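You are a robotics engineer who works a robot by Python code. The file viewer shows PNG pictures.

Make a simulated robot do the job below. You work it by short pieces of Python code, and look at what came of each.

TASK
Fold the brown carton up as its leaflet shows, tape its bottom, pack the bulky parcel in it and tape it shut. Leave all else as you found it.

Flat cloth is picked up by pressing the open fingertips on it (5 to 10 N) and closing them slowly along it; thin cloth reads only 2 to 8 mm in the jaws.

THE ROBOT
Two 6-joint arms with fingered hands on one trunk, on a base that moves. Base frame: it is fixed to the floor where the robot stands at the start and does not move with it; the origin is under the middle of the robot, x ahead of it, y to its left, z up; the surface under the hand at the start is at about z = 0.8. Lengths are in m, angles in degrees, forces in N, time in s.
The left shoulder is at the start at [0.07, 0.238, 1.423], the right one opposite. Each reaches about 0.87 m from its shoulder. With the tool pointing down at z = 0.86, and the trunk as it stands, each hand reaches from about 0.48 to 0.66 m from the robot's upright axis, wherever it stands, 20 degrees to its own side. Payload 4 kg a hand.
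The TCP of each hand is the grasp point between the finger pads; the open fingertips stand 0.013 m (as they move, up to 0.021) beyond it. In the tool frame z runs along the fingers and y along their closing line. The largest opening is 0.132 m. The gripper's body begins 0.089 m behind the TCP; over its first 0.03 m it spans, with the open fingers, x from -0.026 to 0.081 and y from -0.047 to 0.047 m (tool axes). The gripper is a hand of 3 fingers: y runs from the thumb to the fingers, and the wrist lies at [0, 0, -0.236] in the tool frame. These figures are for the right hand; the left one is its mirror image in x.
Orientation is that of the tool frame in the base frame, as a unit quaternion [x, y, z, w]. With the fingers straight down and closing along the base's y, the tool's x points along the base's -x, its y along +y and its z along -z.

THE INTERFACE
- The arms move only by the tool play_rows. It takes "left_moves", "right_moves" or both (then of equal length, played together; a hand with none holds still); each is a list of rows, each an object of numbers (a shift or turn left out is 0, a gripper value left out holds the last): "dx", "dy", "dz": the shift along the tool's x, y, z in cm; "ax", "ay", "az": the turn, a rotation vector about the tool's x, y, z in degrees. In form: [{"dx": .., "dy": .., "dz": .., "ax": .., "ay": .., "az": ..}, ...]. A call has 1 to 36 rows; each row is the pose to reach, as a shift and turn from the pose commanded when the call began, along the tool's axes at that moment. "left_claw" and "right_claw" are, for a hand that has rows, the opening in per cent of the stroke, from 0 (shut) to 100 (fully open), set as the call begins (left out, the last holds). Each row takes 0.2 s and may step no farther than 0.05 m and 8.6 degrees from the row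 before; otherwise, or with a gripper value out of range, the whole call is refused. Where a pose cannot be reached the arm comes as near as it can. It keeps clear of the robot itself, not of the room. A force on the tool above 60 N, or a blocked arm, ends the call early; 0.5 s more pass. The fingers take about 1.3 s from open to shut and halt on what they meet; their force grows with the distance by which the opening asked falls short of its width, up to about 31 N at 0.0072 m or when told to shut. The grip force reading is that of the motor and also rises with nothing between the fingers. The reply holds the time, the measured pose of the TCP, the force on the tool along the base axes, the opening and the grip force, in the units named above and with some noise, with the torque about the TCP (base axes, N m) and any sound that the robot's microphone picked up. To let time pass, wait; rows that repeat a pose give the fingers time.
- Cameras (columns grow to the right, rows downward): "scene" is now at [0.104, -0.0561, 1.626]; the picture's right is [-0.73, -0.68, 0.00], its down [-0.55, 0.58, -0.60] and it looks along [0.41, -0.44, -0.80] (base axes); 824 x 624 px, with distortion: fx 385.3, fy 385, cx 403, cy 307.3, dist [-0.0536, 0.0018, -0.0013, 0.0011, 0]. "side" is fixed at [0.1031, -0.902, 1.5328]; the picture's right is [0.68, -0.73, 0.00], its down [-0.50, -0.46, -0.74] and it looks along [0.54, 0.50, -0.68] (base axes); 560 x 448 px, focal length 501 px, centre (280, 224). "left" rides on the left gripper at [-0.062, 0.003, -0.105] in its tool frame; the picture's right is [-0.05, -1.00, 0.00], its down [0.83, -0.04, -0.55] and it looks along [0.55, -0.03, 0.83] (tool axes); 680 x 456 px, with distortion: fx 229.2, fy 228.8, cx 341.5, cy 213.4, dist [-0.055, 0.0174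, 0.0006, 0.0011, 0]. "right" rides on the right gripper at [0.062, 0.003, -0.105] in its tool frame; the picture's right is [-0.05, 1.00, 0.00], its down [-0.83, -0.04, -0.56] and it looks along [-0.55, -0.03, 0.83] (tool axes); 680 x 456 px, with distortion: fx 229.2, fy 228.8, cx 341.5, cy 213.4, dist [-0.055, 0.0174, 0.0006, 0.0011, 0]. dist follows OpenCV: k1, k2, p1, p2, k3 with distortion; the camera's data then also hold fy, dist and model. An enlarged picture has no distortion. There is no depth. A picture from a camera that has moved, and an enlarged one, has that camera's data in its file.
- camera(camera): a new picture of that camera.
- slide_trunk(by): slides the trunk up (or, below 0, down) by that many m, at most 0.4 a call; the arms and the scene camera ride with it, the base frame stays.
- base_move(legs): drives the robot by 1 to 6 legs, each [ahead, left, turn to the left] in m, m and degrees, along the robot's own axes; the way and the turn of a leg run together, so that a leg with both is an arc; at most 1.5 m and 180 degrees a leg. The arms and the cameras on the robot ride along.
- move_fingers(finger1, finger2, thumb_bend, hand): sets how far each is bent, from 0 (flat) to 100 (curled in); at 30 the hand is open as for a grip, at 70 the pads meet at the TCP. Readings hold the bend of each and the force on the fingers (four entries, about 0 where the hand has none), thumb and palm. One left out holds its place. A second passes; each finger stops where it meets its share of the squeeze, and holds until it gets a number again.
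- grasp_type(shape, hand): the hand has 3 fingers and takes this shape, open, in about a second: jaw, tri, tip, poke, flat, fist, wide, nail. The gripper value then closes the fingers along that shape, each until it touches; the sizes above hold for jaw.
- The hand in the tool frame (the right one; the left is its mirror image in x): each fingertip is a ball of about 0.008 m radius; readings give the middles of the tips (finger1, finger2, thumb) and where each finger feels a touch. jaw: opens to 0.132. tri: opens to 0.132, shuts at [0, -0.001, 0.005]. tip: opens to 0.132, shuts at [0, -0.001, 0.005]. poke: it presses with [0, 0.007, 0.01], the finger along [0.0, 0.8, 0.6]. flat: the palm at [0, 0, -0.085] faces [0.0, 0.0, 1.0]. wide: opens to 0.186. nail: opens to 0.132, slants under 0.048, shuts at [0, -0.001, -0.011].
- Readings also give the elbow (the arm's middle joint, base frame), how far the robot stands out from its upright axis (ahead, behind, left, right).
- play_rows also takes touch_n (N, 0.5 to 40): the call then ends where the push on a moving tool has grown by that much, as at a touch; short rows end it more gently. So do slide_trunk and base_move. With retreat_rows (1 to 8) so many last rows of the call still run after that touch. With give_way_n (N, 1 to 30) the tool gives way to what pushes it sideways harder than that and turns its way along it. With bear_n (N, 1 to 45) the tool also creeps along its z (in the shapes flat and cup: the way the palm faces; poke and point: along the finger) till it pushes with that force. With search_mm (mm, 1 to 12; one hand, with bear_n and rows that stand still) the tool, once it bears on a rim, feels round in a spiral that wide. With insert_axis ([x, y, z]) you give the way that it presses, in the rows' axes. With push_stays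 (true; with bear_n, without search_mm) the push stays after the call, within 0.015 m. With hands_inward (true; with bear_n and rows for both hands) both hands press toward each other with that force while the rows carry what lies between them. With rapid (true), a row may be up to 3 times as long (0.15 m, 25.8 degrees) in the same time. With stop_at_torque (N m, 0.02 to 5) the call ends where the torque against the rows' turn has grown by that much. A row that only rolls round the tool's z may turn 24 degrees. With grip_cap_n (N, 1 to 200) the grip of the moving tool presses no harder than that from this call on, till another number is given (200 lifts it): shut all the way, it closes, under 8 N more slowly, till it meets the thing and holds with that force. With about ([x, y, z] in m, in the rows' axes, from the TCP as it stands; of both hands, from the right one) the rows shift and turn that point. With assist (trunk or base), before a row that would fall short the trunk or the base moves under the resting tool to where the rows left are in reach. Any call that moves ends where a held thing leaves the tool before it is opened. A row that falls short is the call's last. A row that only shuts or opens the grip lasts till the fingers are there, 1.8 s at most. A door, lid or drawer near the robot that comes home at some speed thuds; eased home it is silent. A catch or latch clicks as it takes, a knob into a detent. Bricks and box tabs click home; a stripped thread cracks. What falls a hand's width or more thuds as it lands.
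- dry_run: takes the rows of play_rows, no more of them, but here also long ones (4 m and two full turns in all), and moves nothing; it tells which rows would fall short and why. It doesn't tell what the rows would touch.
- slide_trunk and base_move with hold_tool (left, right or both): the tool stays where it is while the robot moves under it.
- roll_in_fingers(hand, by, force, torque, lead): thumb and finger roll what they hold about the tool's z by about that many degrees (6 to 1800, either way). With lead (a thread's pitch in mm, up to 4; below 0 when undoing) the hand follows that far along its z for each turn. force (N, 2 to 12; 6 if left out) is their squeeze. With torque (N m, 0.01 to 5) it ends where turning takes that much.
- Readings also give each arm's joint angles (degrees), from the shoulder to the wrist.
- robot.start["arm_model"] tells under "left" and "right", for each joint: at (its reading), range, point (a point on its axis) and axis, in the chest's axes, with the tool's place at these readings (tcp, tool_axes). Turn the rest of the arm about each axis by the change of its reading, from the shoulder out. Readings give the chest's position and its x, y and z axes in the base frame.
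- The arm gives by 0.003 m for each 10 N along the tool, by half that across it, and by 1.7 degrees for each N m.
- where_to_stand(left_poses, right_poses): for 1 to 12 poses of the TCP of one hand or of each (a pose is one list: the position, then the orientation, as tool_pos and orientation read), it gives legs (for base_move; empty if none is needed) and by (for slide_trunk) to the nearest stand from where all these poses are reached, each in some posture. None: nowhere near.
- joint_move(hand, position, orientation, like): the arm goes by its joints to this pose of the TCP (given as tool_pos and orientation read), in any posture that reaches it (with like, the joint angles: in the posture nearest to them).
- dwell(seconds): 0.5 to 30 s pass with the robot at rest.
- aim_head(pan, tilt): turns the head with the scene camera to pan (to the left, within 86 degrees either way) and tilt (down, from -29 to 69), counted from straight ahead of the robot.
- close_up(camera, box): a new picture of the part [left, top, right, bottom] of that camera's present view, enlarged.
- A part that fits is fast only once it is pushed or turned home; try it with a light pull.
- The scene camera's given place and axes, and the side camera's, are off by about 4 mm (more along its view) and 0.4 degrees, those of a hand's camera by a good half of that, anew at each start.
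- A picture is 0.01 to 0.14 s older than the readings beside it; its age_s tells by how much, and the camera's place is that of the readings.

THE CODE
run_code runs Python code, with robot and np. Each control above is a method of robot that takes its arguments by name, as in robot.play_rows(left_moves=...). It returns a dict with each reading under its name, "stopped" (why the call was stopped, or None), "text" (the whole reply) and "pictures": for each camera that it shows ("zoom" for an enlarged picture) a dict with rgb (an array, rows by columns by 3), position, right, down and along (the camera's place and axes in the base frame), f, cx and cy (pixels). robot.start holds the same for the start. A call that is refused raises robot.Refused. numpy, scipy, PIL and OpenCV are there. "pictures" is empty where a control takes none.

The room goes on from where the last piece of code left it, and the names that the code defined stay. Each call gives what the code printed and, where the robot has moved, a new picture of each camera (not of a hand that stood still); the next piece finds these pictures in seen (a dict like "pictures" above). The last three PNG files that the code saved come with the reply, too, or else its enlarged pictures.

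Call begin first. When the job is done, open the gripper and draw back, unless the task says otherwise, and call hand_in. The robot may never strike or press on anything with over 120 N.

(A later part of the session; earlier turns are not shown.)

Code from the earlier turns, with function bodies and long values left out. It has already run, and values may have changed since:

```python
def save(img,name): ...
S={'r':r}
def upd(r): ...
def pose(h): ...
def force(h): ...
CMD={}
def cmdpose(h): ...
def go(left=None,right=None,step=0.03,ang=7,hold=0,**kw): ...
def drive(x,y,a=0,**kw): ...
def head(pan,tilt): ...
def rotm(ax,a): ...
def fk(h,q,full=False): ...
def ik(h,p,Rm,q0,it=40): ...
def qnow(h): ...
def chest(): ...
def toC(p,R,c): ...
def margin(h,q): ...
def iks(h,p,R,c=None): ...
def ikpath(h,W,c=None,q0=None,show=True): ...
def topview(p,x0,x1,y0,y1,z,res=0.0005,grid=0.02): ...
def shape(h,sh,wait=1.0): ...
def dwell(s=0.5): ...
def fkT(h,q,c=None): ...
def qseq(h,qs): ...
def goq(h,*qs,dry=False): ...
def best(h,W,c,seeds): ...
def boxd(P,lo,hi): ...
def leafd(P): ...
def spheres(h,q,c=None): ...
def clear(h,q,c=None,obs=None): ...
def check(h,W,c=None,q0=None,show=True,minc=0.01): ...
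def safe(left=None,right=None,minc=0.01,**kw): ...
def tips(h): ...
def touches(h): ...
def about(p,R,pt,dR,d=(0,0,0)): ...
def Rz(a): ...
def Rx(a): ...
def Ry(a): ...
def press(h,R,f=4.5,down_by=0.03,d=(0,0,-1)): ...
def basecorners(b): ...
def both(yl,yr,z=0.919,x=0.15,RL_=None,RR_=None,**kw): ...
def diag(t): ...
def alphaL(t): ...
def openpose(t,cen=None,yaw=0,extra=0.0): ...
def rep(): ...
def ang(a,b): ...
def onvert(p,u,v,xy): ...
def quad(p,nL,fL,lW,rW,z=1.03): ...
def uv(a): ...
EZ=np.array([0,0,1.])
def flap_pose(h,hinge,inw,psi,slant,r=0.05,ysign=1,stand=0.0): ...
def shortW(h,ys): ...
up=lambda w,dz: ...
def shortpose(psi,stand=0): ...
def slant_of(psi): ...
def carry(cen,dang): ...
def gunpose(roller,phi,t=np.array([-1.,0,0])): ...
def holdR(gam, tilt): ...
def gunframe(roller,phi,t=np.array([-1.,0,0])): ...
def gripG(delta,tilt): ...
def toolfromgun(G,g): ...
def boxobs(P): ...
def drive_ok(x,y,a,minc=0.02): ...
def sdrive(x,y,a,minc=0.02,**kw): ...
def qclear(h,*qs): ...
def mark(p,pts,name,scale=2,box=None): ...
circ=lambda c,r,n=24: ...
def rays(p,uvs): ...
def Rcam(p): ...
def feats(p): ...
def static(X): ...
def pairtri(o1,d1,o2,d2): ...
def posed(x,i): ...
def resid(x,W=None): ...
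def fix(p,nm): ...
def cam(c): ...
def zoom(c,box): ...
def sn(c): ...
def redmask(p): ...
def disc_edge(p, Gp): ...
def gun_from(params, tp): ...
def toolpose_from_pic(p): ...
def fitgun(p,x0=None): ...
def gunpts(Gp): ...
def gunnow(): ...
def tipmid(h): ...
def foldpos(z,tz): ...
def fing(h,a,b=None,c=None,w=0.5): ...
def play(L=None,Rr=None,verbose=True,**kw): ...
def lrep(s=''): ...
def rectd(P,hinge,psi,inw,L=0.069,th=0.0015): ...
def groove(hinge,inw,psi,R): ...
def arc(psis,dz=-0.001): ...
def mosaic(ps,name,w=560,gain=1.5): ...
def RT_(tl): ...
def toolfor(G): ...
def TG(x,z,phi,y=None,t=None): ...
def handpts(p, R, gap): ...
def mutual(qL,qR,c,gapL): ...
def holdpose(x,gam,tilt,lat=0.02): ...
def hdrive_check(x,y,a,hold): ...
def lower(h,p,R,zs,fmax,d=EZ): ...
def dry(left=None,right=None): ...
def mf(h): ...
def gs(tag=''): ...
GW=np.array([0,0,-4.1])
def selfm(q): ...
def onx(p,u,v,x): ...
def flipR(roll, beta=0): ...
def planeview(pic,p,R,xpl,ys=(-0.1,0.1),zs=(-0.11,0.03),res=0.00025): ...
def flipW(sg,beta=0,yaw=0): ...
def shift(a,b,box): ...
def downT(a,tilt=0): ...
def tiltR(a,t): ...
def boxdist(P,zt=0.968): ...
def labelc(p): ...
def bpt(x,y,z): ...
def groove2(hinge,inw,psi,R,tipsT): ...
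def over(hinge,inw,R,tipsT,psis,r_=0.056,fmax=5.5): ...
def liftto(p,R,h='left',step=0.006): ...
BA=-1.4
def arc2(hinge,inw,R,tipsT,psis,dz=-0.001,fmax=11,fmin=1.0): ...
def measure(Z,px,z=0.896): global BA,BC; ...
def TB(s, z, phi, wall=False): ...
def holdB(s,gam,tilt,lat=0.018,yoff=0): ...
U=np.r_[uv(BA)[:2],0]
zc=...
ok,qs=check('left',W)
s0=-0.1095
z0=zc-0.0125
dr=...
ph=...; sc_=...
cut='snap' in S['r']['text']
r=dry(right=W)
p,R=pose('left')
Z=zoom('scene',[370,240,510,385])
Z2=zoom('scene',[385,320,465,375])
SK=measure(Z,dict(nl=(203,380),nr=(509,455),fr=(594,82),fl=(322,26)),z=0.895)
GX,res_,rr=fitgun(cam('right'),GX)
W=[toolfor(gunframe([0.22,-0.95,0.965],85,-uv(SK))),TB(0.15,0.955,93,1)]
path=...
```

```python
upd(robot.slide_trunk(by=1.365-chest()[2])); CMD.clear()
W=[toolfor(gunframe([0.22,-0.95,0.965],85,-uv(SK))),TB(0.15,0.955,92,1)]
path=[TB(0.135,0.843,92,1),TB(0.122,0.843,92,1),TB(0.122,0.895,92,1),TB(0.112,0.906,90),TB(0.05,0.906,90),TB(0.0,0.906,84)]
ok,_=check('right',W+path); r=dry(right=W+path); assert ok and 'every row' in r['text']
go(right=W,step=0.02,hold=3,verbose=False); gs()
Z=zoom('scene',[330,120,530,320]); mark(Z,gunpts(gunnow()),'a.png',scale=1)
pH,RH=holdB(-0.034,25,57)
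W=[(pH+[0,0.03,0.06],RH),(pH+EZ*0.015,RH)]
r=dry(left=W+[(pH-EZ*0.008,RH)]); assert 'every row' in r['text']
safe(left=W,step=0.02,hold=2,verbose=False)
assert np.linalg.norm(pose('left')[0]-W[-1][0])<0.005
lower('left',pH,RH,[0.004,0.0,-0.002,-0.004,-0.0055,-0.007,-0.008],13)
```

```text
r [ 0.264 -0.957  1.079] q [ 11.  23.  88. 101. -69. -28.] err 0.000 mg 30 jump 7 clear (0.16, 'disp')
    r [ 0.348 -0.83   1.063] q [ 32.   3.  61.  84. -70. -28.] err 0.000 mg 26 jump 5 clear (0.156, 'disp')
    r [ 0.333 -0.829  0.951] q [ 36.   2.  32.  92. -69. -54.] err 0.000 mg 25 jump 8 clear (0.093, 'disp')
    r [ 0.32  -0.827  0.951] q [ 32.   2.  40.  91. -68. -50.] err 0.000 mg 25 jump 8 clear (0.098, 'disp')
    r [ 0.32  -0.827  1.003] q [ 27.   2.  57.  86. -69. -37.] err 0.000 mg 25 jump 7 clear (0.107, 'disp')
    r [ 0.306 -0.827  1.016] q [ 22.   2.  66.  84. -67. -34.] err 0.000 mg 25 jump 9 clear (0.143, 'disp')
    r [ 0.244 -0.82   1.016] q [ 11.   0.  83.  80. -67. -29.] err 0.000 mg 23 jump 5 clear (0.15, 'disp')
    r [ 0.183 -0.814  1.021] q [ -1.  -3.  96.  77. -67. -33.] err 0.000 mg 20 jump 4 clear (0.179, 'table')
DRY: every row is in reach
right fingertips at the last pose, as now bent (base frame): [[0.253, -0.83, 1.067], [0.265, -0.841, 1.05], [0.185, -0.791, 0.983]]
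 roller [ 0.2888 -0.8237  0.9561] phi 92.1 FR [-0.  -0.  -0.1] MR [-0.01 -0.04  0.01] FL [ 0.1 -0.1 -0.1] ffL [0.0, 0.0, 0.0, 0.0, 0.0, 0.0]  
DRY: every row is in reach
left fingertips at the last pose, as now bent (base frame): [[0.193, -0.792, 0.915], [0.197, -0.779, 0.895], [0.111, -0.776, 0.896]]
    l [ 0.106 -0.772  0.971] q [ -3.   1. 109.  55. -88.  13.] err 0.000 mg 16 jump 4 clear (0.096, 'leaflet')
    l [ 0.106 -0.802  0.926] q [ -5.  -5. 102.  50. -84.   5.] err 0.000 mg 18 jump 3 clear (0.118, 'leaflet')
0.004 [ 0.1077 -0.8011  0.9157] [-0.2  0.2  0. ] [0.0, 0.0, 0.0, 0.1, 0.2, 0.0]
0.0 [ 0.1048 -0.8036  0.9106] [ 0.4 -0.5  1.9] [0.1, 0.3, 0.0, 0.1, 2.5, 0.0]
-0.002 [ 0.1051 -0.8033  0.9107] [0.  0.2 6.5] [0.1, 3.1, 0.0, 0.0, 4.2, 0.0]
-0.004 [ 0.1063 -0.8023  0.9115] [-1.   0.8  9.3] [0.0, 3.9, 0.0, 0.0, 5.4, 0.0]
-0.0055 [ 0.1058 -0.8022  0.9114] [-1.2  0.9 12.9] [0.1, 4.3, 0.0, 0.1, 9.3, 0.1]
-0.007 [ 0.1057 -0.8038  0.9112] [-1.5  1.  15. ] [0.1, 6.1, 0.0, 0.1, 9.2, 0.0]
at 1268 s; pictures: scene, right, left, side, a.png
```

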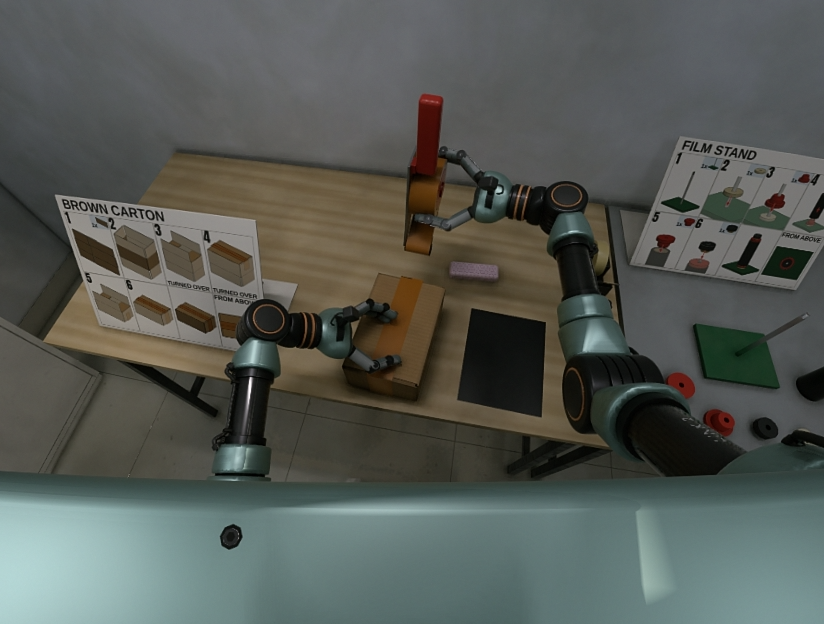

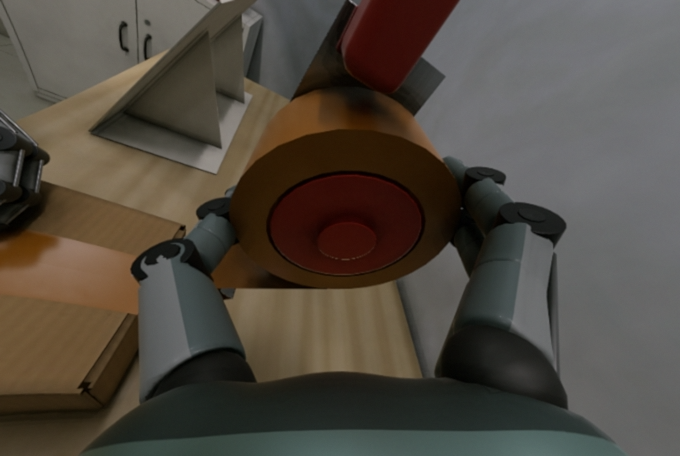

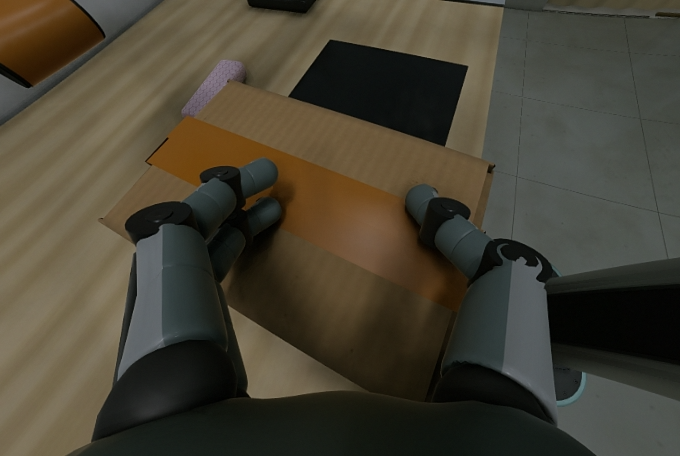

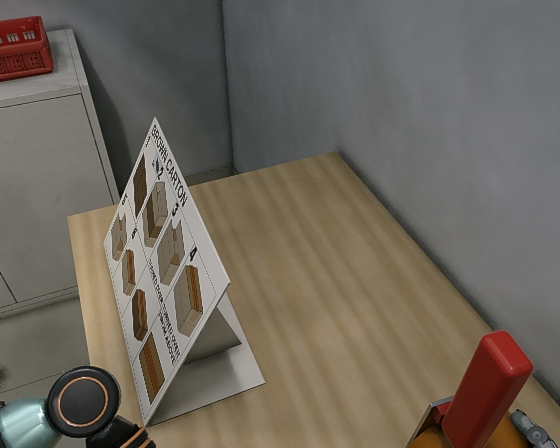

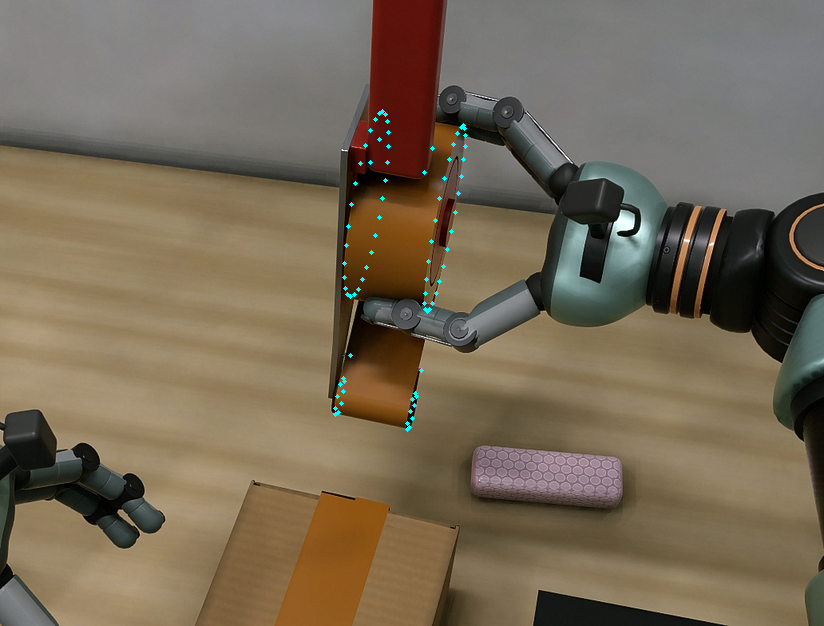

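```python
U=np.r_[uv(BA)[:2],0]
def heard(): 
    l=[x for x in S['r']['text'].split('\n') if x.startswith('heard')]; return l[0] if l else ''
safe(right=[TB(0.138,0.92,92,1),TB(0.134,0.8425,92,1)],step=0.012,hold=2,verbose=False); gs()
for s in (0.128,0.126,0.1245,0.123,0.1215,0.120,0.1185):
    go(right=TB(s,0.8425,92,1),step=0.002,hold=3,verbose=False); gs(s)
    if (mf('right')-GW)@U>3.6: break
sc_=s
for z in (0.848,0.854,0.860,0.866,0.872):
    go(right=TB(sc_,z,92,1),step=0.002,hold=2,verbose=False); gs((z,round(sc_,4)))
    f=(mf('right')-GW)@U; sc_+=np.clip((f-4.0)*0.0003,-0.001,0.001)
    if 'snap' in heard(): break
```

```text
r [ 0.336 -0.829  1.028] q [ 30.   3.  58.  85. -69. -33.] err 0.000 mg 26 jump 3 clear (0.142, 'disp')
    r [ 0.332 -0.829  0.951] q [ 36.   2.  33.  92. -68. -53.] err 0.000 mg 25 jump 9 clear (0.093, 'disp')
 roller [ 0.2726 -0.8217  0.8433] phi 92.1 FR [ 0.2  0.2 -0.1] MR [-0.04 -0.03  0.  ] FL [-1.2  0.8 15.2] ffL [0.0, 6.1, 0.0, 0.0, 9.2, 0.0]  
0.128 roller [ 0.2668 -0.8207  0.8432] phi 92.1 FR [-0.4  0.   0.2] MR [0.   0.01 0.01] FL [-0.5  0.6 15.5] ffL [0.0, 5.9, 0.0, 0.0, 9.0, 0.0]  
0.126 roller [ 0.2651 -0.8193  0.8429] phi 92.0 FR [0.2 0.3 0.2] MR [ 0.    0.02 -0.02] FL [-0.7  0.6 14.9] ffL [0.0, 5.8, 0.0, 0.0, 9.2, 0.0]  
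0.1245 roller [ 0.2641 -0.8197  0.8437] phi 91.9 FR [ 0.7 -0.   0.1] MR [-0.04 -0.06  0.05] FL [-0.9  1.  15.2] ffL [0.1, 5.1, 0.0, 0.0, 10.4, 0.1]  
0.123 roller [ 0.263  -0.8205  0.8425] phi 91.7 FR [ 2.5 -0.   0.5] MR [-0.07 -0.28  0.03] FL [-1.2  0.8 15.2] ffL [0.0, 6.5, 0.0, 0.1, 8.7, 0.0]  
0.1215 roller [ 0.2633 -0.8189  0.8416] phi 91.5 FR [ 3.8 -0.2 -0.1] MR [-0.08 -0.45  0.07] FL [-1.3  1.1 16. ] ffL [0.0, 7.2, 0.1, 0.0, 8.4, 0.0]  ['heard: rip']
(0.848, 0.1215) roller [ 0.2639 -0.8199  0.848 ] phi 91.4 FR [ 3.2 -0.3 -0.4] MR [-0.05 -0.41  0.06] FL [-1.7  0.6 15.1] ffL [0.0, 5.3, 0.0, 0.0, 10.2, 0.0]  
(0.854, np.float64(0.1213)) roller [ 0.2622 -0.8198  0.8535] phi 91.4 FR [ 3.8 -0.1 -0.2] MR [-0.04 -0.46  0.03] FL [-2.   0.8 15.6] ffL [0.0, 6.6, 0.1, 0.1, 9.1, 0.0]  ['heard: snap, rip']
at 1280 s; pictures: scene, right, side
```

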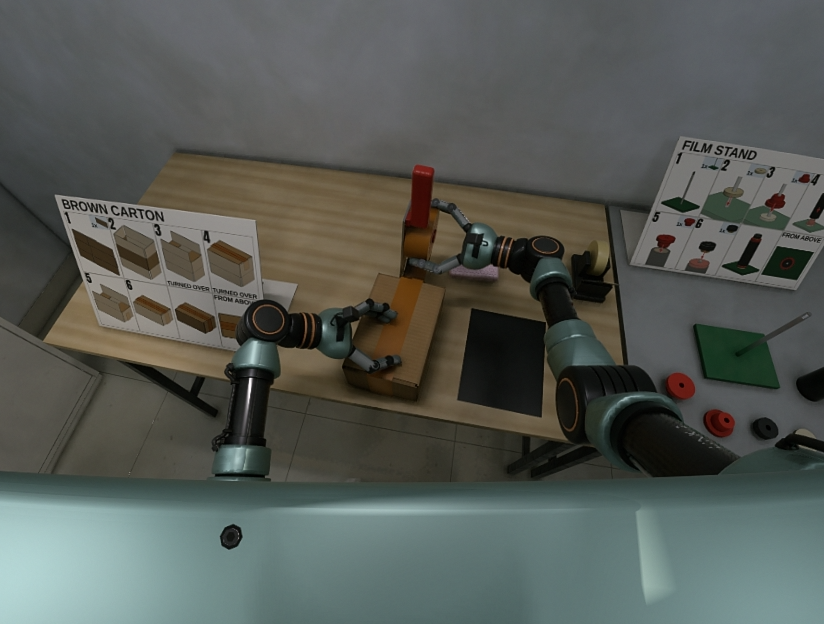

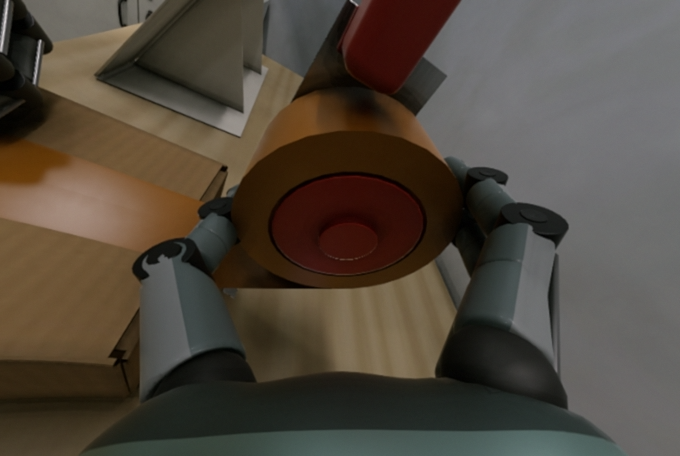

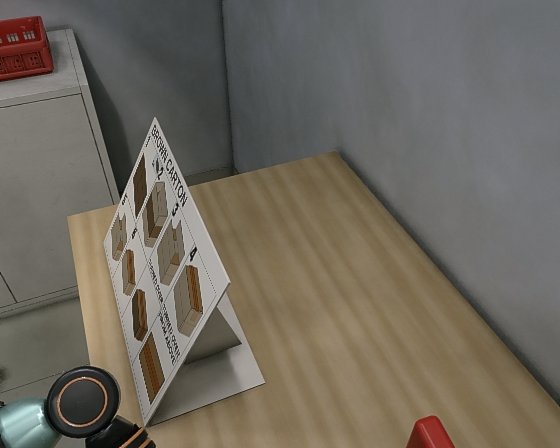

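```python
for z in (0.860,0.866,0.860,0.854,0.849,0.845):
    go(right=TB(sc_,z,92,1),step=0.002,hold=2,verbose=False); gs((z,round(sc_,4)))
    f=(mf('right')-GW)@U; sc_+=np.clip((f-4.0)*0.0003,-0.001,0.001)
    if 'snap' in heard(): break
```

```text
(0.86, np.float64(0.1212)) roller [ 0.2626 -0.8188  0.8594] phi 91.3 FR [ 3.9 -0.   0.2] MR [-0.02 -0.48  0.02] FL [-1.8  0.5 15.3] ffL [0.0, 5.5, 0.1, 0.1, 10.2, 0.0]  
(0.866, np.float64(0.1212)) roller [ 0.2618 -0.8182  0.8662] phi 91.4 FR [ 4.2 -0.9 -0.1] MR [-0.07 -0.44  0.01] FL [-1.8  0.8 15.9] ffL [0.0, 6.5, 0.1, 0.0, 9.2, 0.0]  
(0.86, np.float64(0.1212)) roller [ 0.2622 -0.8198  0.8604] phi 91.5 FR [ 3.5 -0.3 -0. ] MR [-0.04 -0.37  0.04] FL [-1.4  1.  15.6] ffL [0.1, 7.5, 0.1, 0.0, 7.4, 0.1]  
(0.854, np.float64(0.1211)) roller [ 0.2628 -0.819   0.8544] phi 91.3 FR [4.4 0.  0.5] MR [-0.05 -0.45  0.  ] FL [-1.9  0.9 15.1] ffL [0.0, 6.0, 0.1, 0.0, 9.5, 0.0]  ['heard: rip']
(0.849, np.float64(0.1212)) roller [ 0.2636 -0.8193  0.8488] phi 91.3 FR [ 3.5 -0.1  0.1] MR [-0.09 -0.49  0.06] FL [-1.7  0.7 15.3] ffL [0.1, 6.2, 0.1, 0.0, 9.3, 0.0]  
(0.845, np.float64(0.1211)) roller [ 0.2618 -0.8209  0.8454] phi 91.2 FR [ 4.2 -0.7  0.1] MR [-0.07 -0.45  0.02] FL [-1.7  0.8 15.8] ffL [0.0, 5.9, 0.0, 0.1, 9.3, 0.0]  ['heard: snap, rip']
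at 1287 s; pictures: scene, right, side
```

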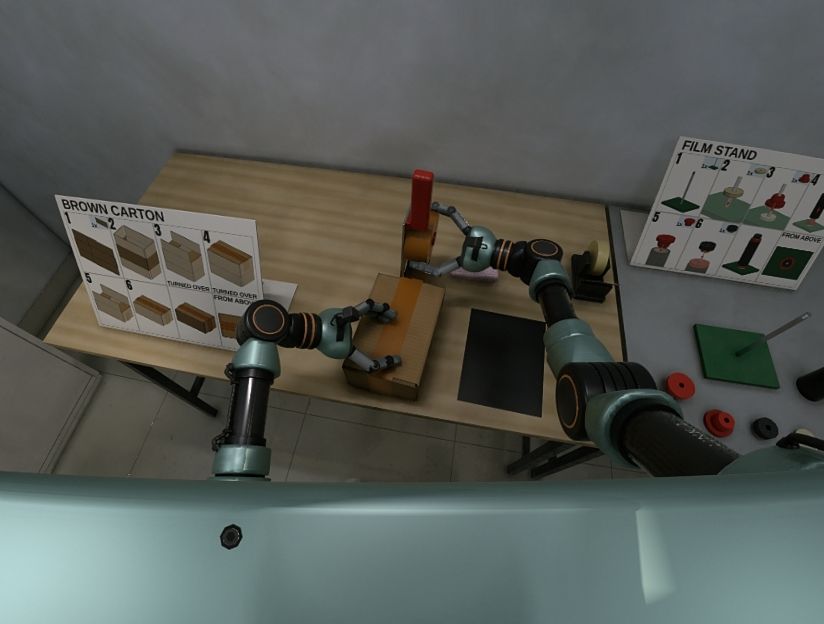

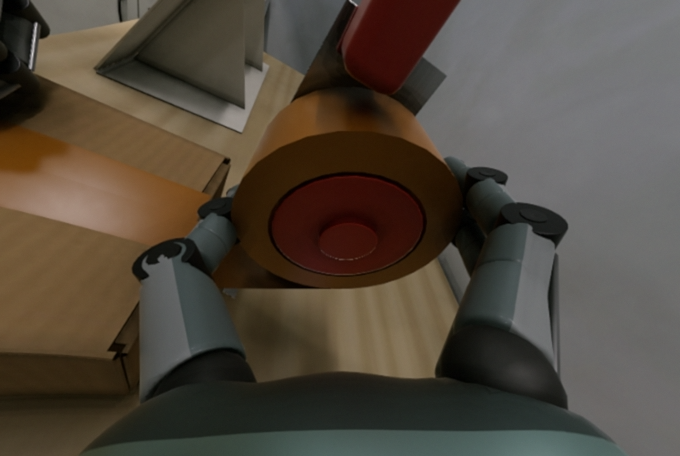

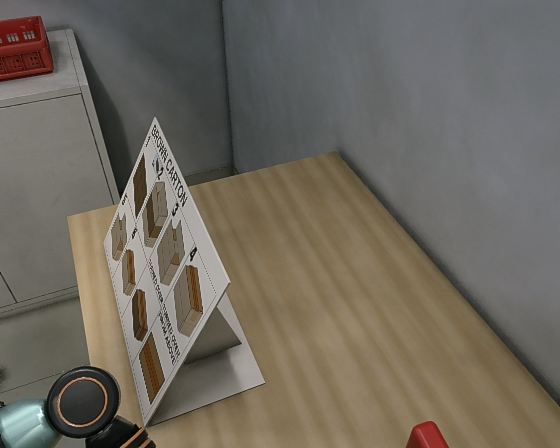

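```python
import inspect
def heard2():
    return [l for l in S['r']['text'].split('\n') if 'snap' in l or 'rip ' in l or 'rip,' in l or 'rip.' in l]
for z in [0.849,0.853,0.857,0.862,0.868,0.874,0.880,0.886,0.891]:
    r=go(right=TB(sc_,z,92,1),step=0.003,hold=3,verbose=False)
    gs('z %.3f s %.4f'%(z,sc_))
    f=(mf('right')-GW)@U
    sc_+=float(np.clip((f-4)*0.0003,-0.001,0.001))
    if r['stopped'] and 'held thing' not in r['stopped']: break
```

```text
z 0.849 s 0.1211 roller [ 0.263  -0.819   0.8492] phi 91.2 FR [ 4.  -0.4 -0.5] MR [-0.08 -0.45  0.05] FL [-2.1  0.7 15.5] ffL [0.1, 7.0, 0.0, 0.0, 8.6, 0.1]  ['heard: snap, rip']
z 0.853 s 0.1211 roller [ 0.2629 -0.8195  0.8539] phi 91.3 FR [ 4.1 -0.3 -0.4] MR [-0.06 -0.48  0.02] FL [-1.7  0.5 15.8] ffL [0.0, 5.1, 0.0, 0.1, 10.7, 0.0]  
z 0.857 s 0.1212 roller [ 0.2625 -0.819   0.8561] phi 91.3 FR [ 4.  -0.  -0.2] MR [-0.03 -0.47  0.02] FL [-1.7  1.  15.6] ffL [0.0, 5.9, 0.0, 0.0, 9.7, 0.0]  ['heard: rip']
z 0.862 s 0.1212 roller [ 0.2629 -0.8194  0.8611] phi 91.3 FR [ 4.1 -0.5  0. ] MR [-0.06 -0.45  0.07] FL [-2.4  0.3 15.3] ffL [0.0, 7.4, 0.0, 0.0, 8.5, 0.1]  
z 0.868 s 0.1212 roller [ 0.2614 -0.8196  0.8673] phi 91.2 FR [ 4.4 -0.  -0.1] MR [-0.07 -0.49  0.06] FL [-1.9  1.  15.6] ffL [0.0, 6.2, 0.1, 0.2, 9.5, 0.0]  
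z 0.874 s 0.1213 roller [ 0.2618 -0.819   0.8732] phi 91.3 FR [ 3.8 -0.2 -0.5] MR [-0.06 -0.45  0.02] FL [-1.2  0.9 16.1] ffL [0.0, 7.1, 0.1, 0.0, 9.1, 0.1]  
z 0.880 s 0.1213 roller [ 0.2633 -0.8188  0.88  ] phi 91.4 FR [ 3.5 -0.3 -0.1] MR [-0.03 -0.4   0.03] FL [-2.2  0.9 16. ] ffL [0.0, 7.6, 0.0, 0.1, 8.3, 0.0]  ['heard: rip']
z 0.886 s 0.1211 roller [ 0.2629 -0.8196  0.8854] phi 91.3 FR [ 3.9 -0.1 -0.3] MR [-0.03 -0.4   0.07] FL [-1.9  1.  15.9] ffL [0.0, 6.1, 0.0, 0.0, 9.9, 0.0]  
z 0.891 s 0.1211 roller [ 0.2619 -0.8193  0.8909] phi 91.3 FR [4.  0.  0.1] MR [-0.05 -0.38  0.03] FL [-2.5  1.  16.4] ffL [0.1, 7.1, 0.0, 0.1, 9.0, 0.0]
at 1298 s; pictures: scene, right, side
```

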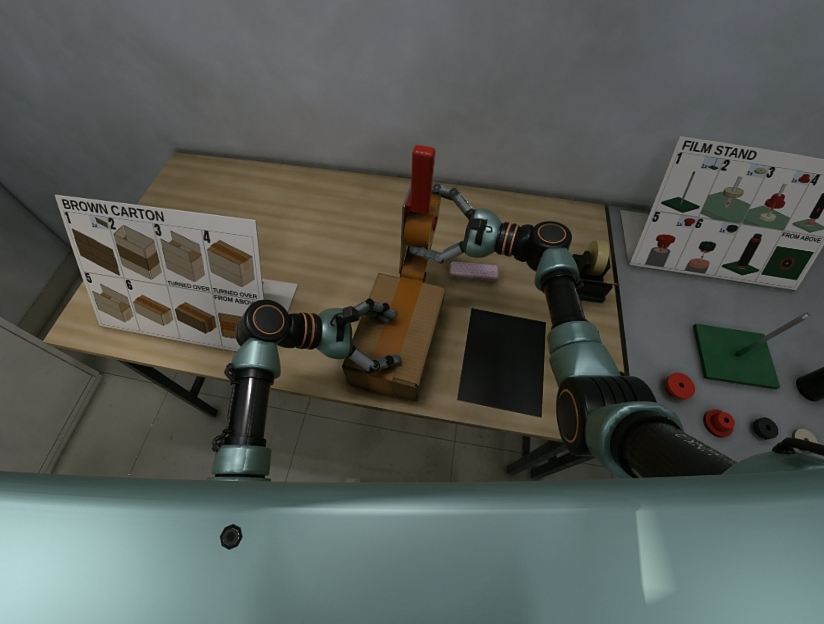

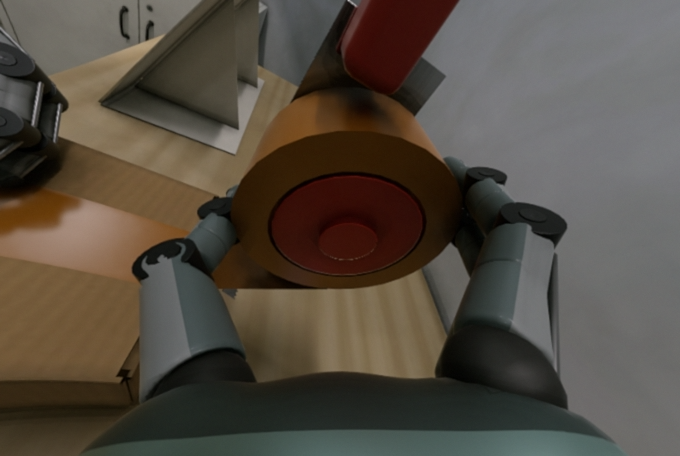

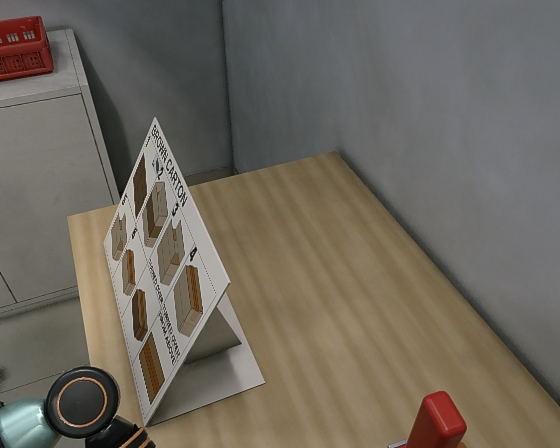

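```python
s0=sc_-0.0115; z0=0.893; rr=0.0115
for th in [0,20,40,60,75,90]:
    t=np.radians(th)
    r=go(right=TB(s0+rr*np.cos(t),z0+rr*np.sin(t),92-2*th/90,th<50),step=0.003,hold=3,verbose=False)
    gs('th %d'%th)
    F=mf('right')-GW; n=U*np.cos(t)+EZ*np.sin(t); f=F@n
    rr+=float(np.clip((f-(4+3*th/90))*0.0003,-0.001,0.001))
    if r['stopped'] and 'held thing' not in r['stopped']: break
zc=z0+rr
print(zc)
for s in [0.104,0.096,0.086,0.076,0.066,0.056,0.046]:
    r=go(right=TB(s,zc,90),step=0.004,hold=3,verbose=False)
    gs('s %.3f z %.4f'%(s,zc))
    f=(mf('right')-GW)[2]
    zc+=float(np.clip((f-7)*0.0003,-0.001,0.001))
    if r['stopped'] and 'held thing' not in r['stopped']: break
```

```text
th 0 roller [ 0.2617 -0.8183  0.8938] phi 91.3 FR [3.9 0.2 1.2] MR [-0.04 -0.4   0.04] FL [-2.5  1.4 16.2] ffL [0.0, 7.1, 0.0, 0.1, 8.9, 0.1]  
th 20 roller [ 0.2602 -0.8188  0.898 ] phi 91.4 FR [ 1.7 -0.3  2.2] MR [-0.03 -0.09  0.05] FL [-1.1  1.7 16.1] ffL [0.0, 5.4, 0.1, 0.0, 10.6, 0.0]  
th 40 roller [ 0.2555 -0.8185  0.9006] phi 91.3 FR [ 1.6 -0.1  1.3] MR [-0.07 -0.06  0.01] FL [-1.   0.6 15.2] ffL [0.0, 5.5, 0.1, 0.0, 9.7, 0.1]  
th 60 roller [ 0.255  -0.8189  0.9023] phi 90.1 FR [ 3.5 -0.2  2.6] MR [-0.05 -0.25  0.01] FL [-1.8  1.3 15.7] ffL [0.1, 6.9, 0.0, 0.0, 9.2, 0.0]  ['heard: rip']
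th 75 roller [ 0.2538 -0.8183  0.9038] phi 90.1 FR [ 3.8 -1.   4.6] MR [-0.1  -0.24  0.03] FL [-1.9  1.2 16. ] ffL [0.0, 5.0, 0.0, 0.0, 10.3, 0.0]  
th 90 roller [ 0.2498 -0.8174  0.9059] phi 89.7 FR [ 3.9 -0.3  6.7] MR [-0.07 -0.04 -0.01] FL [-1.8  1.4 15.4] ffL [0.1, 5.5, 0.0, 0.1, 10.2, 0.0]  
0.901752464781566
s 0.104 z 0.9018 roller [ 0.2422 -0.8175  0.9058] phi 90.4 FR [ 1.2 -0.2  7.7] MR [ 0.03  0.25 -0.01] FL [-0.5  0.6 14.3] ffL [0.0, 6.4, 0.0, 0.0, 8.9, 0.1]  
s 0.096 z 0.9020 roller [ 0.2352 -0.8169  0.9064] phi 90.5 FR [0.8 0.  7.2] MR [-0.   0.3  0. ] FL [-0.9  1.1 15.1] ffL [0.1, 5.9, 0.0, 0.0, 9.3, 0.0]  
s 0.086 z 0.9020 roller [ 0.2256 -0.8133  0.9065] phi 90.5 FR [ 0.9 -0.   6.9] MR [0.02 0.2  0.  ] FL [-0.4  0.5 14.6] ffL [0.0, 5.5, 0.0, 0.1, 9.1, 0.0]  ['heard: rip']
s 0.076 z 0.9020 roller [ 0.2142 -0.8135  0.9059] phi 90.5 FR [ 0.8 -0.3  6.9] MR [-0.03  0.23 -0.01] FL [-0.6  0.9 15. ] ffL [0.0, 5.7, 0.0, 0.1, 9.8, 0.0]  
s 0.066 z 0.9020 roller [ 0.2037 -0.813   0.9063] phi 90.6 FR [1.  0.1 7.4] MR [ 0.03  0.3  -0.02] FL [ 0.2  0.8 14.9] ffL [0.0, 5.8, 0.0, 0.1, 8.9, 0.0]  ['heard: rip']
s 0.056 z 0.9021 roller [ 0.194  -0.8105  0.9063] phi 90.6 FR [ 0.8 -0.3  7.9] MR [-0.02  0.32 -0.01] FL [-0.4  1.  14.7] ffL [0.0, 6.0, 0.1, 0.1, 8.7, 0.0]  ['heard: rip']
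s 0.046 z 0.9023 roller [ 0.1857 -0.8099  0.9067] phi 90.5 FR [ 1.1 -0.2  7.6] MR [-0.01  0.3   0.  ] FL [-0.7  1.2 15.1] ffL [0.0, 5.4, 0.0, 0.0, 10.0, 0.0]
at 1314 s; pictures: scene, right, side
```

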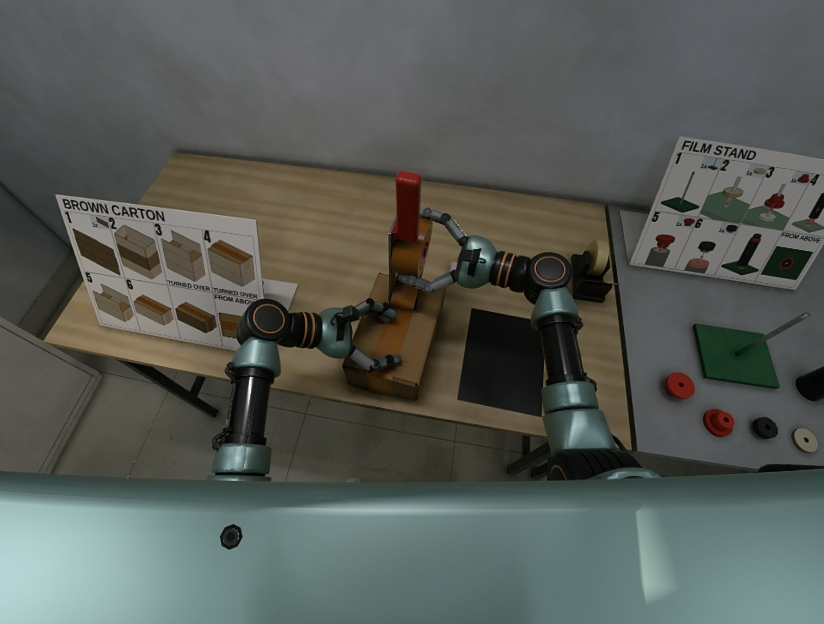

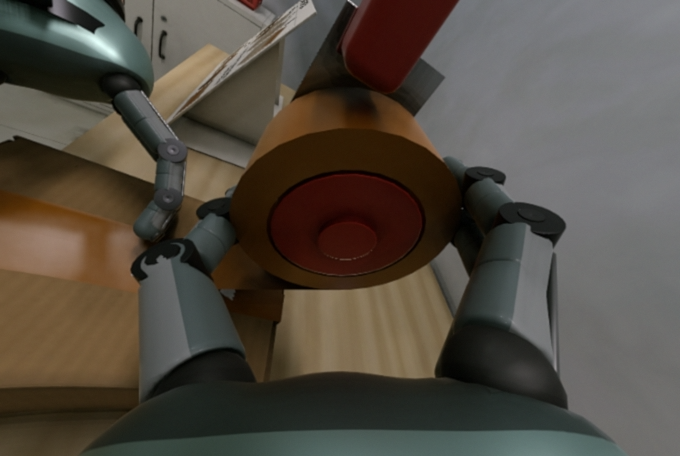

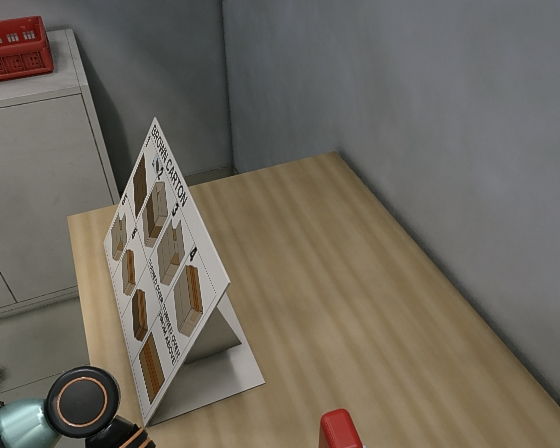

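```python
pl,Rl=cmdpose('left')
liftto(pl+EZ*0.03,Rl); print(pose('left')[0], force('left'))
PK=(np.array([0.10,-0.705,0.985]),Rz(BA)*holdR(20,48))
ok,_=check('left',[PK]); print(ok)
if ok:
    liftto(*PK,step=0.02)
gs('after lift')
for s,ph in [(0.036,89),(0.026,88),(0.016,86),(0.006,85),(0.0,84)]:
    r=go(right=TB(s,zc,ph),step=0.004,hold=3,verbose=False)
    gs('s %.3f z %.4f'%(s,zc))
    f=(mf('right')-GW)[2]
    zc+=float(np.clip((f-7)*0.0003,-0.001,0.001))
    if r['stopped'] and 'held thing' not in r['stopped']: break
print(qnow('right'),qnow('left'))
print(hdrive_check(-0.425,-0.825,10,['left','right']))
```

```text
[ 0.105  -0.8015  0.9337] [-0.6291 -0.0646  0.2   ]
    l [ 0.1   -0.705  0.985] q [  5.  12. 106.  61. -99.  20.] err 0.000 mg 16 jump 3 clear (0.094, 'leaflet')
True
after lift roller [ 0.1859 -0.8098  0.9068] phi 90.7 FR [ 0.8 -0.5  8. ] MR [ 0.04  0.38 -0.01] FL [ 0.1 -0.  -0.7] ffL [0.0, 0.1, 0.0, 0.1, 0.1, 0.1]  
s 0.036 z 0.9025 roller [ 0.1747 -0.8106  0.9065] phi 89.5 FR [0.9 0.  7.5] MR [-0.01  0.31 -0.03] FL [ 0.2 -0.1 -0.4] ffL [0.0, 0.1, 0.1, 0.0, 0.1, 0.0]  ['heard: rip']
s 0.026 z 0.9027 roller [ 0.1665 -0.8087  0.9059] phi 88.4 FR [0.8 0.1 7.7] MR [ 0.03  0.28 -0.02] FL [-0.2 -0.   0.1] ffL [0.1, 0.0, 0.0, 0.0, 0.0, 0.1]  
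s 0.016 z 0.9029 roller [ 0.1552 -0.8076  0.9061] phi 86.6 FR [ 1.1 -0.4  7.3] MR [0.01 0.25 0.  ] FL [0.  0.6 0.4] ffL [0.0, 0.0, 0.0, 0.0, 0.0, 0.0]  ['heard: rip']
s 0.006 z 0.9030 roller [ 0.1464 -0.8048  0.9064] phi 85.4 FR [ 0.4 -0.5  7.7] MR [-0.02  0.22  0.  ] FL [ 0.2  0.1 -0.3] ffL [0.1, 0.0, 0.0, 0.1, 0.1, 0.0]  
s 0.000 z 0.9032 roller [ 0.1404 -0.8065  0.907 ] phi 84.4 FR [0.3 0.1 7.3] MR [-0.01  0.21 -0.03] FL [ 0.2 -0.1  0. ] ffL [0.0, 0.0, 0.0, 0.0, 0.0, 0.1]  ['heard: rip']
[ -1.2  -3.2  97.1  76.9 -67.2 -31.9] [  5.   11.5 106.5  60.3 -98.5  20.3]
{'left': [0.093, 14.807, 0.0], 'right': [0.184, 19.893, 0.0]} {'left': [22.0, -5.0, 84.0, 43.0, -97.0, 15.0], 'right': [17.0, 10.0, 73.0, 92.0, -69.0, -38.0]}
True
at 1325 s; pictures: scene, right, left, side
```

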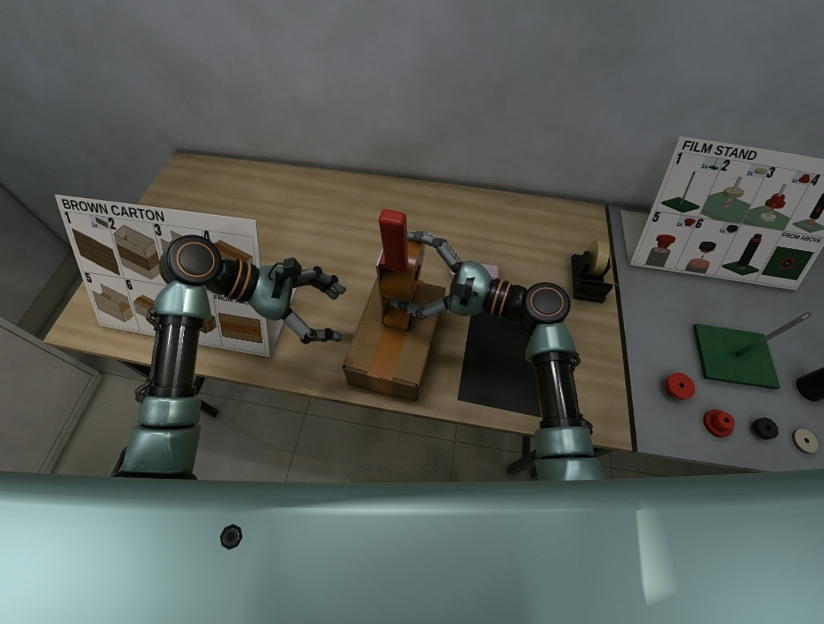

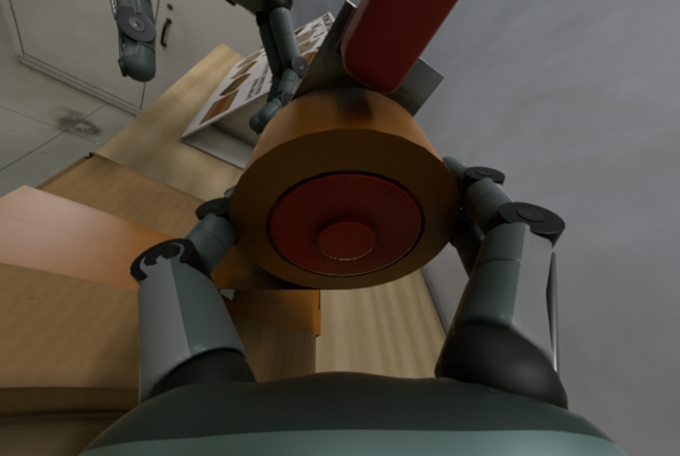

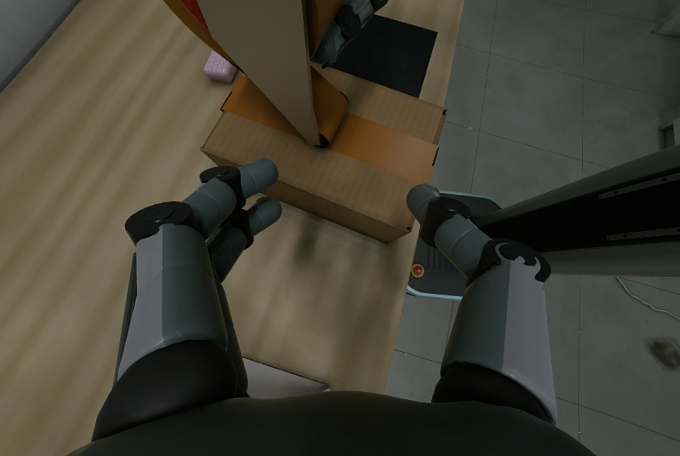

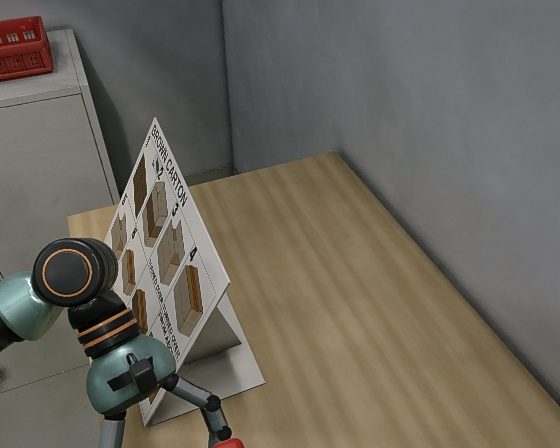

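```python
r=drive(-0.425,-0.825,10,hold_tool='both'); print(r['stopped']); gs('after drive')
W=[TB(s,zc,ph) for s,ph in [(0,84),(-0.03,67),(-0.06,50),(-0.09,33),(-0.1085,26)]]+[TB(-0.12,0.89,25,1),TB(-0.12,0.853,25,1),TB(-0.12,0.853,52,1),TB(-0.14,0.855,52,1)]
print(check('right',W)[0]); d=dry(right=W)
```

```text
L p[ 0.1004 -0.7081  0.9857] z[ 0.18 -0.72 -0.67] y[0.97 0.24 0.  ] F[ 1.1  0.4 -0.3] M[-0.    0.01 -0.01] gap 0.0696 g 0.1 ff [0.1, 0.1, 0.0, 0.0, 0.0, 0.0] q[21.2, -6.0, 0.0, 85.7, 42.6, -97.9, 15.2]
 R p[ 0.1829 -0.813   1.0206] z[ 0.24  0.96 -0.12] y[ 0.75 -0.11  0.65] F[0.  0.  3.6] M[-0.01  0.27 -0.03] gap 0.0971 g 30.9 ff [12.0, 19.0, 0.0, 0.1, 28.7, 0.1] q[16.1, 9.7, 0.0, 75.1, 91.4, -68.7, -37.0]
  t 1328.3 base [-0.426 -0.828 10.2  ] chest z 1.3675 stopped: None ['right_touch: [[0.0098, 0.052, 0.006], [-0.0109, 0.0539, 0.0053], [-0.0003, -0.0515, 0.0052]]']
None
after drive roller [ 0.1396 -0.8049  0.9058] phi 84.5 FR [0.  0.  7.7] MR [-0.01  0.27 -0.03] FL [ 1.1  0.4 -0.3] ffL [0.1, 0.1, 0.0, 0.0, 0.0, 0.0]  
    r [ 0.183 -0.814  1.018] q [ 16.  10.  74.  92. -69. -38.] err 0.000 mg 33 jump 1 clear (0.181, 'table')
    r [ 0.118 -0.807  1.026] q [  3.   9.  90.  93. -64. -53.] err 0.000 mg 32 jump 5 clear (0.183, 'table')
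    r [ 0.052 -0.8    1.023] q [ -9.   7. 100.  95. -62. -73.] err 0.000 mg 30 jump 5 clear (0.173, 'table')
    r [-0.011 -0.793  1.009] q [-19.   4. 104.  98. -63. -98.] err 0.000 mg 27 jump 6 clear (0.161, 'table')
    r [-0.042 -0.79   1.001] q [ -23.    2.  105.   99.  -64. -110.] err 0.000 mg 25 jump 6 clear (0.161, 'table')
    r [-0.055 -0.79   0.986] q [ -24.    2.  103.  100.  -66. -114.] err 0.000 mg 25 jump 4 clear (0.153, 'table')
    r [-0.055 -0.79   0.949] q [ -22.    1.   94.  103.  -67. -121.] err 0.000 mg 24 jump 4 clear (0.121, 'table')
    r [-0.004 -0.794  0.973] q [-16.   4.  98.  96. -64. -81.] err 0.000 mg 25 jump 7 clear (0.122, 'table')
    r [-0.023 -0.792  0.975] q [-20.   3. 101.  95. -64. -82.] err 0.000 mg 26 jump 2 clear (0.139, 'table')
True
DRY: every row is in reach
right fingertips at the last pose, as now bent (base frame): [[0.047, -0.712, 1.034], [0.065, -0.727, 1.028], [0.028, -0.701, 0.921]]
at 1328 s; pictures: scene, side
```

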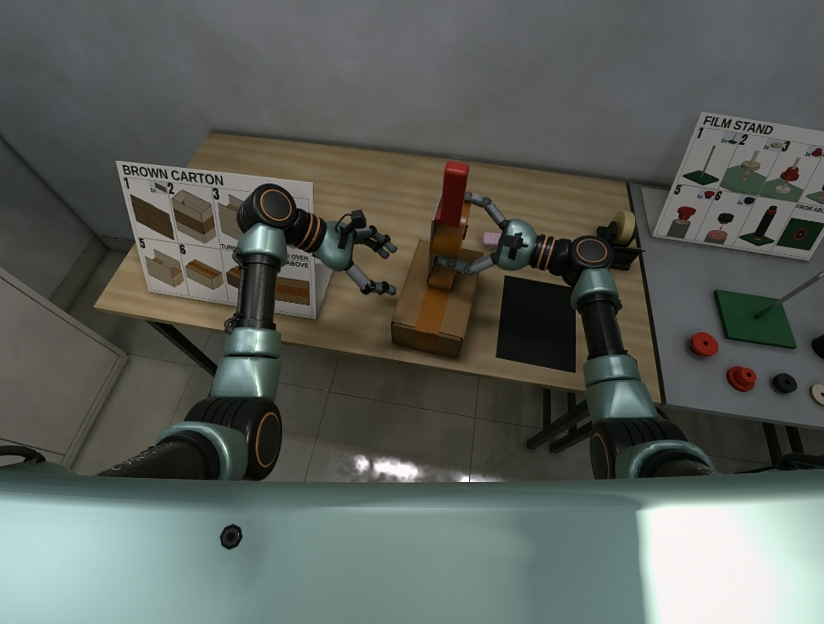

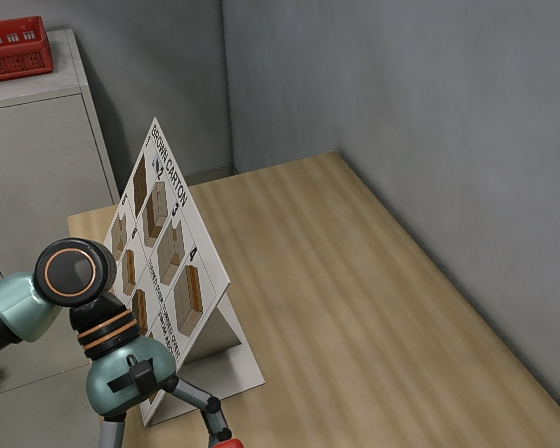

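```python
for s in np.arange(0,-0.0901,-0.009):
    ph=84+s/0.09*51
    r=go(right=TB(s,zc,ph),step=0.004,ang=2.5,hold=3,verbose=False)
    gs('s %.3f z %.4f'%(s,zc))
    f=(mf('right')-GW)[2]
    zc+=float(np.clip((f-7)*0.0003,-0.001,0.001))
    if r['stopped'] and 'held thing' not in r['stopped']: break
pH,RH=holdB(0.022,10,47,yoff=0.018)
print(check('left',[(pH+EZ*0.05,RH),(pH,RH)])[0]); d=dry(left=[(pH+EZ*0.05,RH),(pH,RH)])
```

```text
s 0.000 z 0.9033 roller [ 0.1396 -0.8068  0.9056] phi 84.6 FR [-0.6  0.1  7.4] MR [ 0.08  0.35 -0.02] FL [ 0.4 -0.2 -0.4] ffL [0.1, 0.0, 0.1, 0.1, 0.0, 0.0]  
s -0.009 z 0.9034 roller [ 0.1315 -0.8065  0.9066] phi 79.4 FR [ 0.5 -0.4  8. ] MR [-0.01  0.14 -0.04] FL [-0.   0.1  0. ] ffL [0.0, 0.1, 0.0, 0.1, 0.0, 0.0]  
s -0.018 z 0.9037 roller [ 0.1219 -0.8066  0.9058] phi 74.3 FR [ 0.5 -0.1  7. ] MR [-0.03  0.07 -0.02] FL [ 0.4  0.1 -0.2] ffL [0.0, 0.1, 0.1, 0.0, 0.1, 0.0]  ['heard: rip']
s -0.027 z 0.9037 roller [ 0.1122 -0.8054  0.9061] phi 69.1 FR [0.8 0.3 7.2] MR [ 0.02 -0.07  0.04] FL [-0.2  0.   0.2] ffL [0.0, 0.0, 0.0, 0.0, 0.0, 0.1]  
s -0.036 z 0.9038 roller [ 0.1049 -0.8037  0.9058] phi 63.5 FR [ 0.3 -0.3  6.7] MR [-0.03 -0.18  0.  ] FL [0.1 0.1 0. ] ffL [0.1, 0.0, 0.1, 0.0, 0.0, 0.0]  
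s -0.045 z 0.9037 roller [ 0.0958 -0.8027  0.9056] phi 58.3 FR [0.  0.4 5.9] MR [ 0.03 -0.23 -0.02] FL [-0.1 -0.2 -0. ] ffL [0.0, 0.1, 0.0, 0.0, 0.0, 0.1]  ['heard: rip']
s -0.054 z 0.9034 roller [ 0.0862 -0.8021  0.9057] phi 53.6 FR [ 0.5 -0.4  5.5] MR [-0.05 -0.21 -0.03] FL [-0.4 -0.3 -0.2] ffL [0.0, 0.1, 0.0, 0.1, 0.1, 0.0]  
s -0.063 z 0.9029 roller [ 0.0801 -0.7996  0.9041] phi 47.9 FR [ 0.6 -0.3  9. ] MR [-0.12 -0.41 -0.04] FL [-0.3 -0.3  0.2] ffL [0.0, 0.0, 0.0, 0.0, 0.1, 0.0]  ['heard: rip']
s -0.072 z 0.9035 roller [ 0.0714 -0.7981  0.9042] phi 42.5 FR [0.6 0.1 6.7] MR [-0.03 -0.43  0.01] FL [-0.3 -0.   0.4] ffL [0.1, 0.0, 0.1, 0.0, 0.0, 0.1]  
s -0.081 z 0.9034 roller [ 0.0627 -0.7967  0.9046] phi 37.6 FR [ 0.2 -0.3  6.7] MR [-0.03 -0.46  0.  ] FL [ 0.  -0.1  0.1] ffL [0.0, 0.0, 0.2, 0.0, 0.1, 0.1]  ['heard: rip']
s -0.090 z 0.9034 roller [ 0.0518 -0.7959  0.9029] phi 32.5 FR [1.1 0.1 5.7] MR [-0.07 -0.48  0.03] FL [ 0.3 -0.1 -0. ] ffL [0.0, 0.0, 0.0, 0.0, 0.0, 0.0]  
    l [ 0.164 -0.791  0.961] q [ 36. -15.  56.  34. -87.  -0.] err 0.000 mg 8 jump 6 clear (0.07, 'leaflet')
    l [ 0.164 -0.791  0.911] q [ 38. -14.  44.  36. -79.  -6.] err 0.000 mg 8 jump 5 clear (0.051, 'leaflet')
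True
DRY: every row is in reach
left fingertips at the last pose, as now bent (base frame): [[0.246, -0.813, 0.921], [0.254, -0.798, 0.903], [0.17, -0.776, 0.904]]
at 1346 s; pictures: scene, right, side
```

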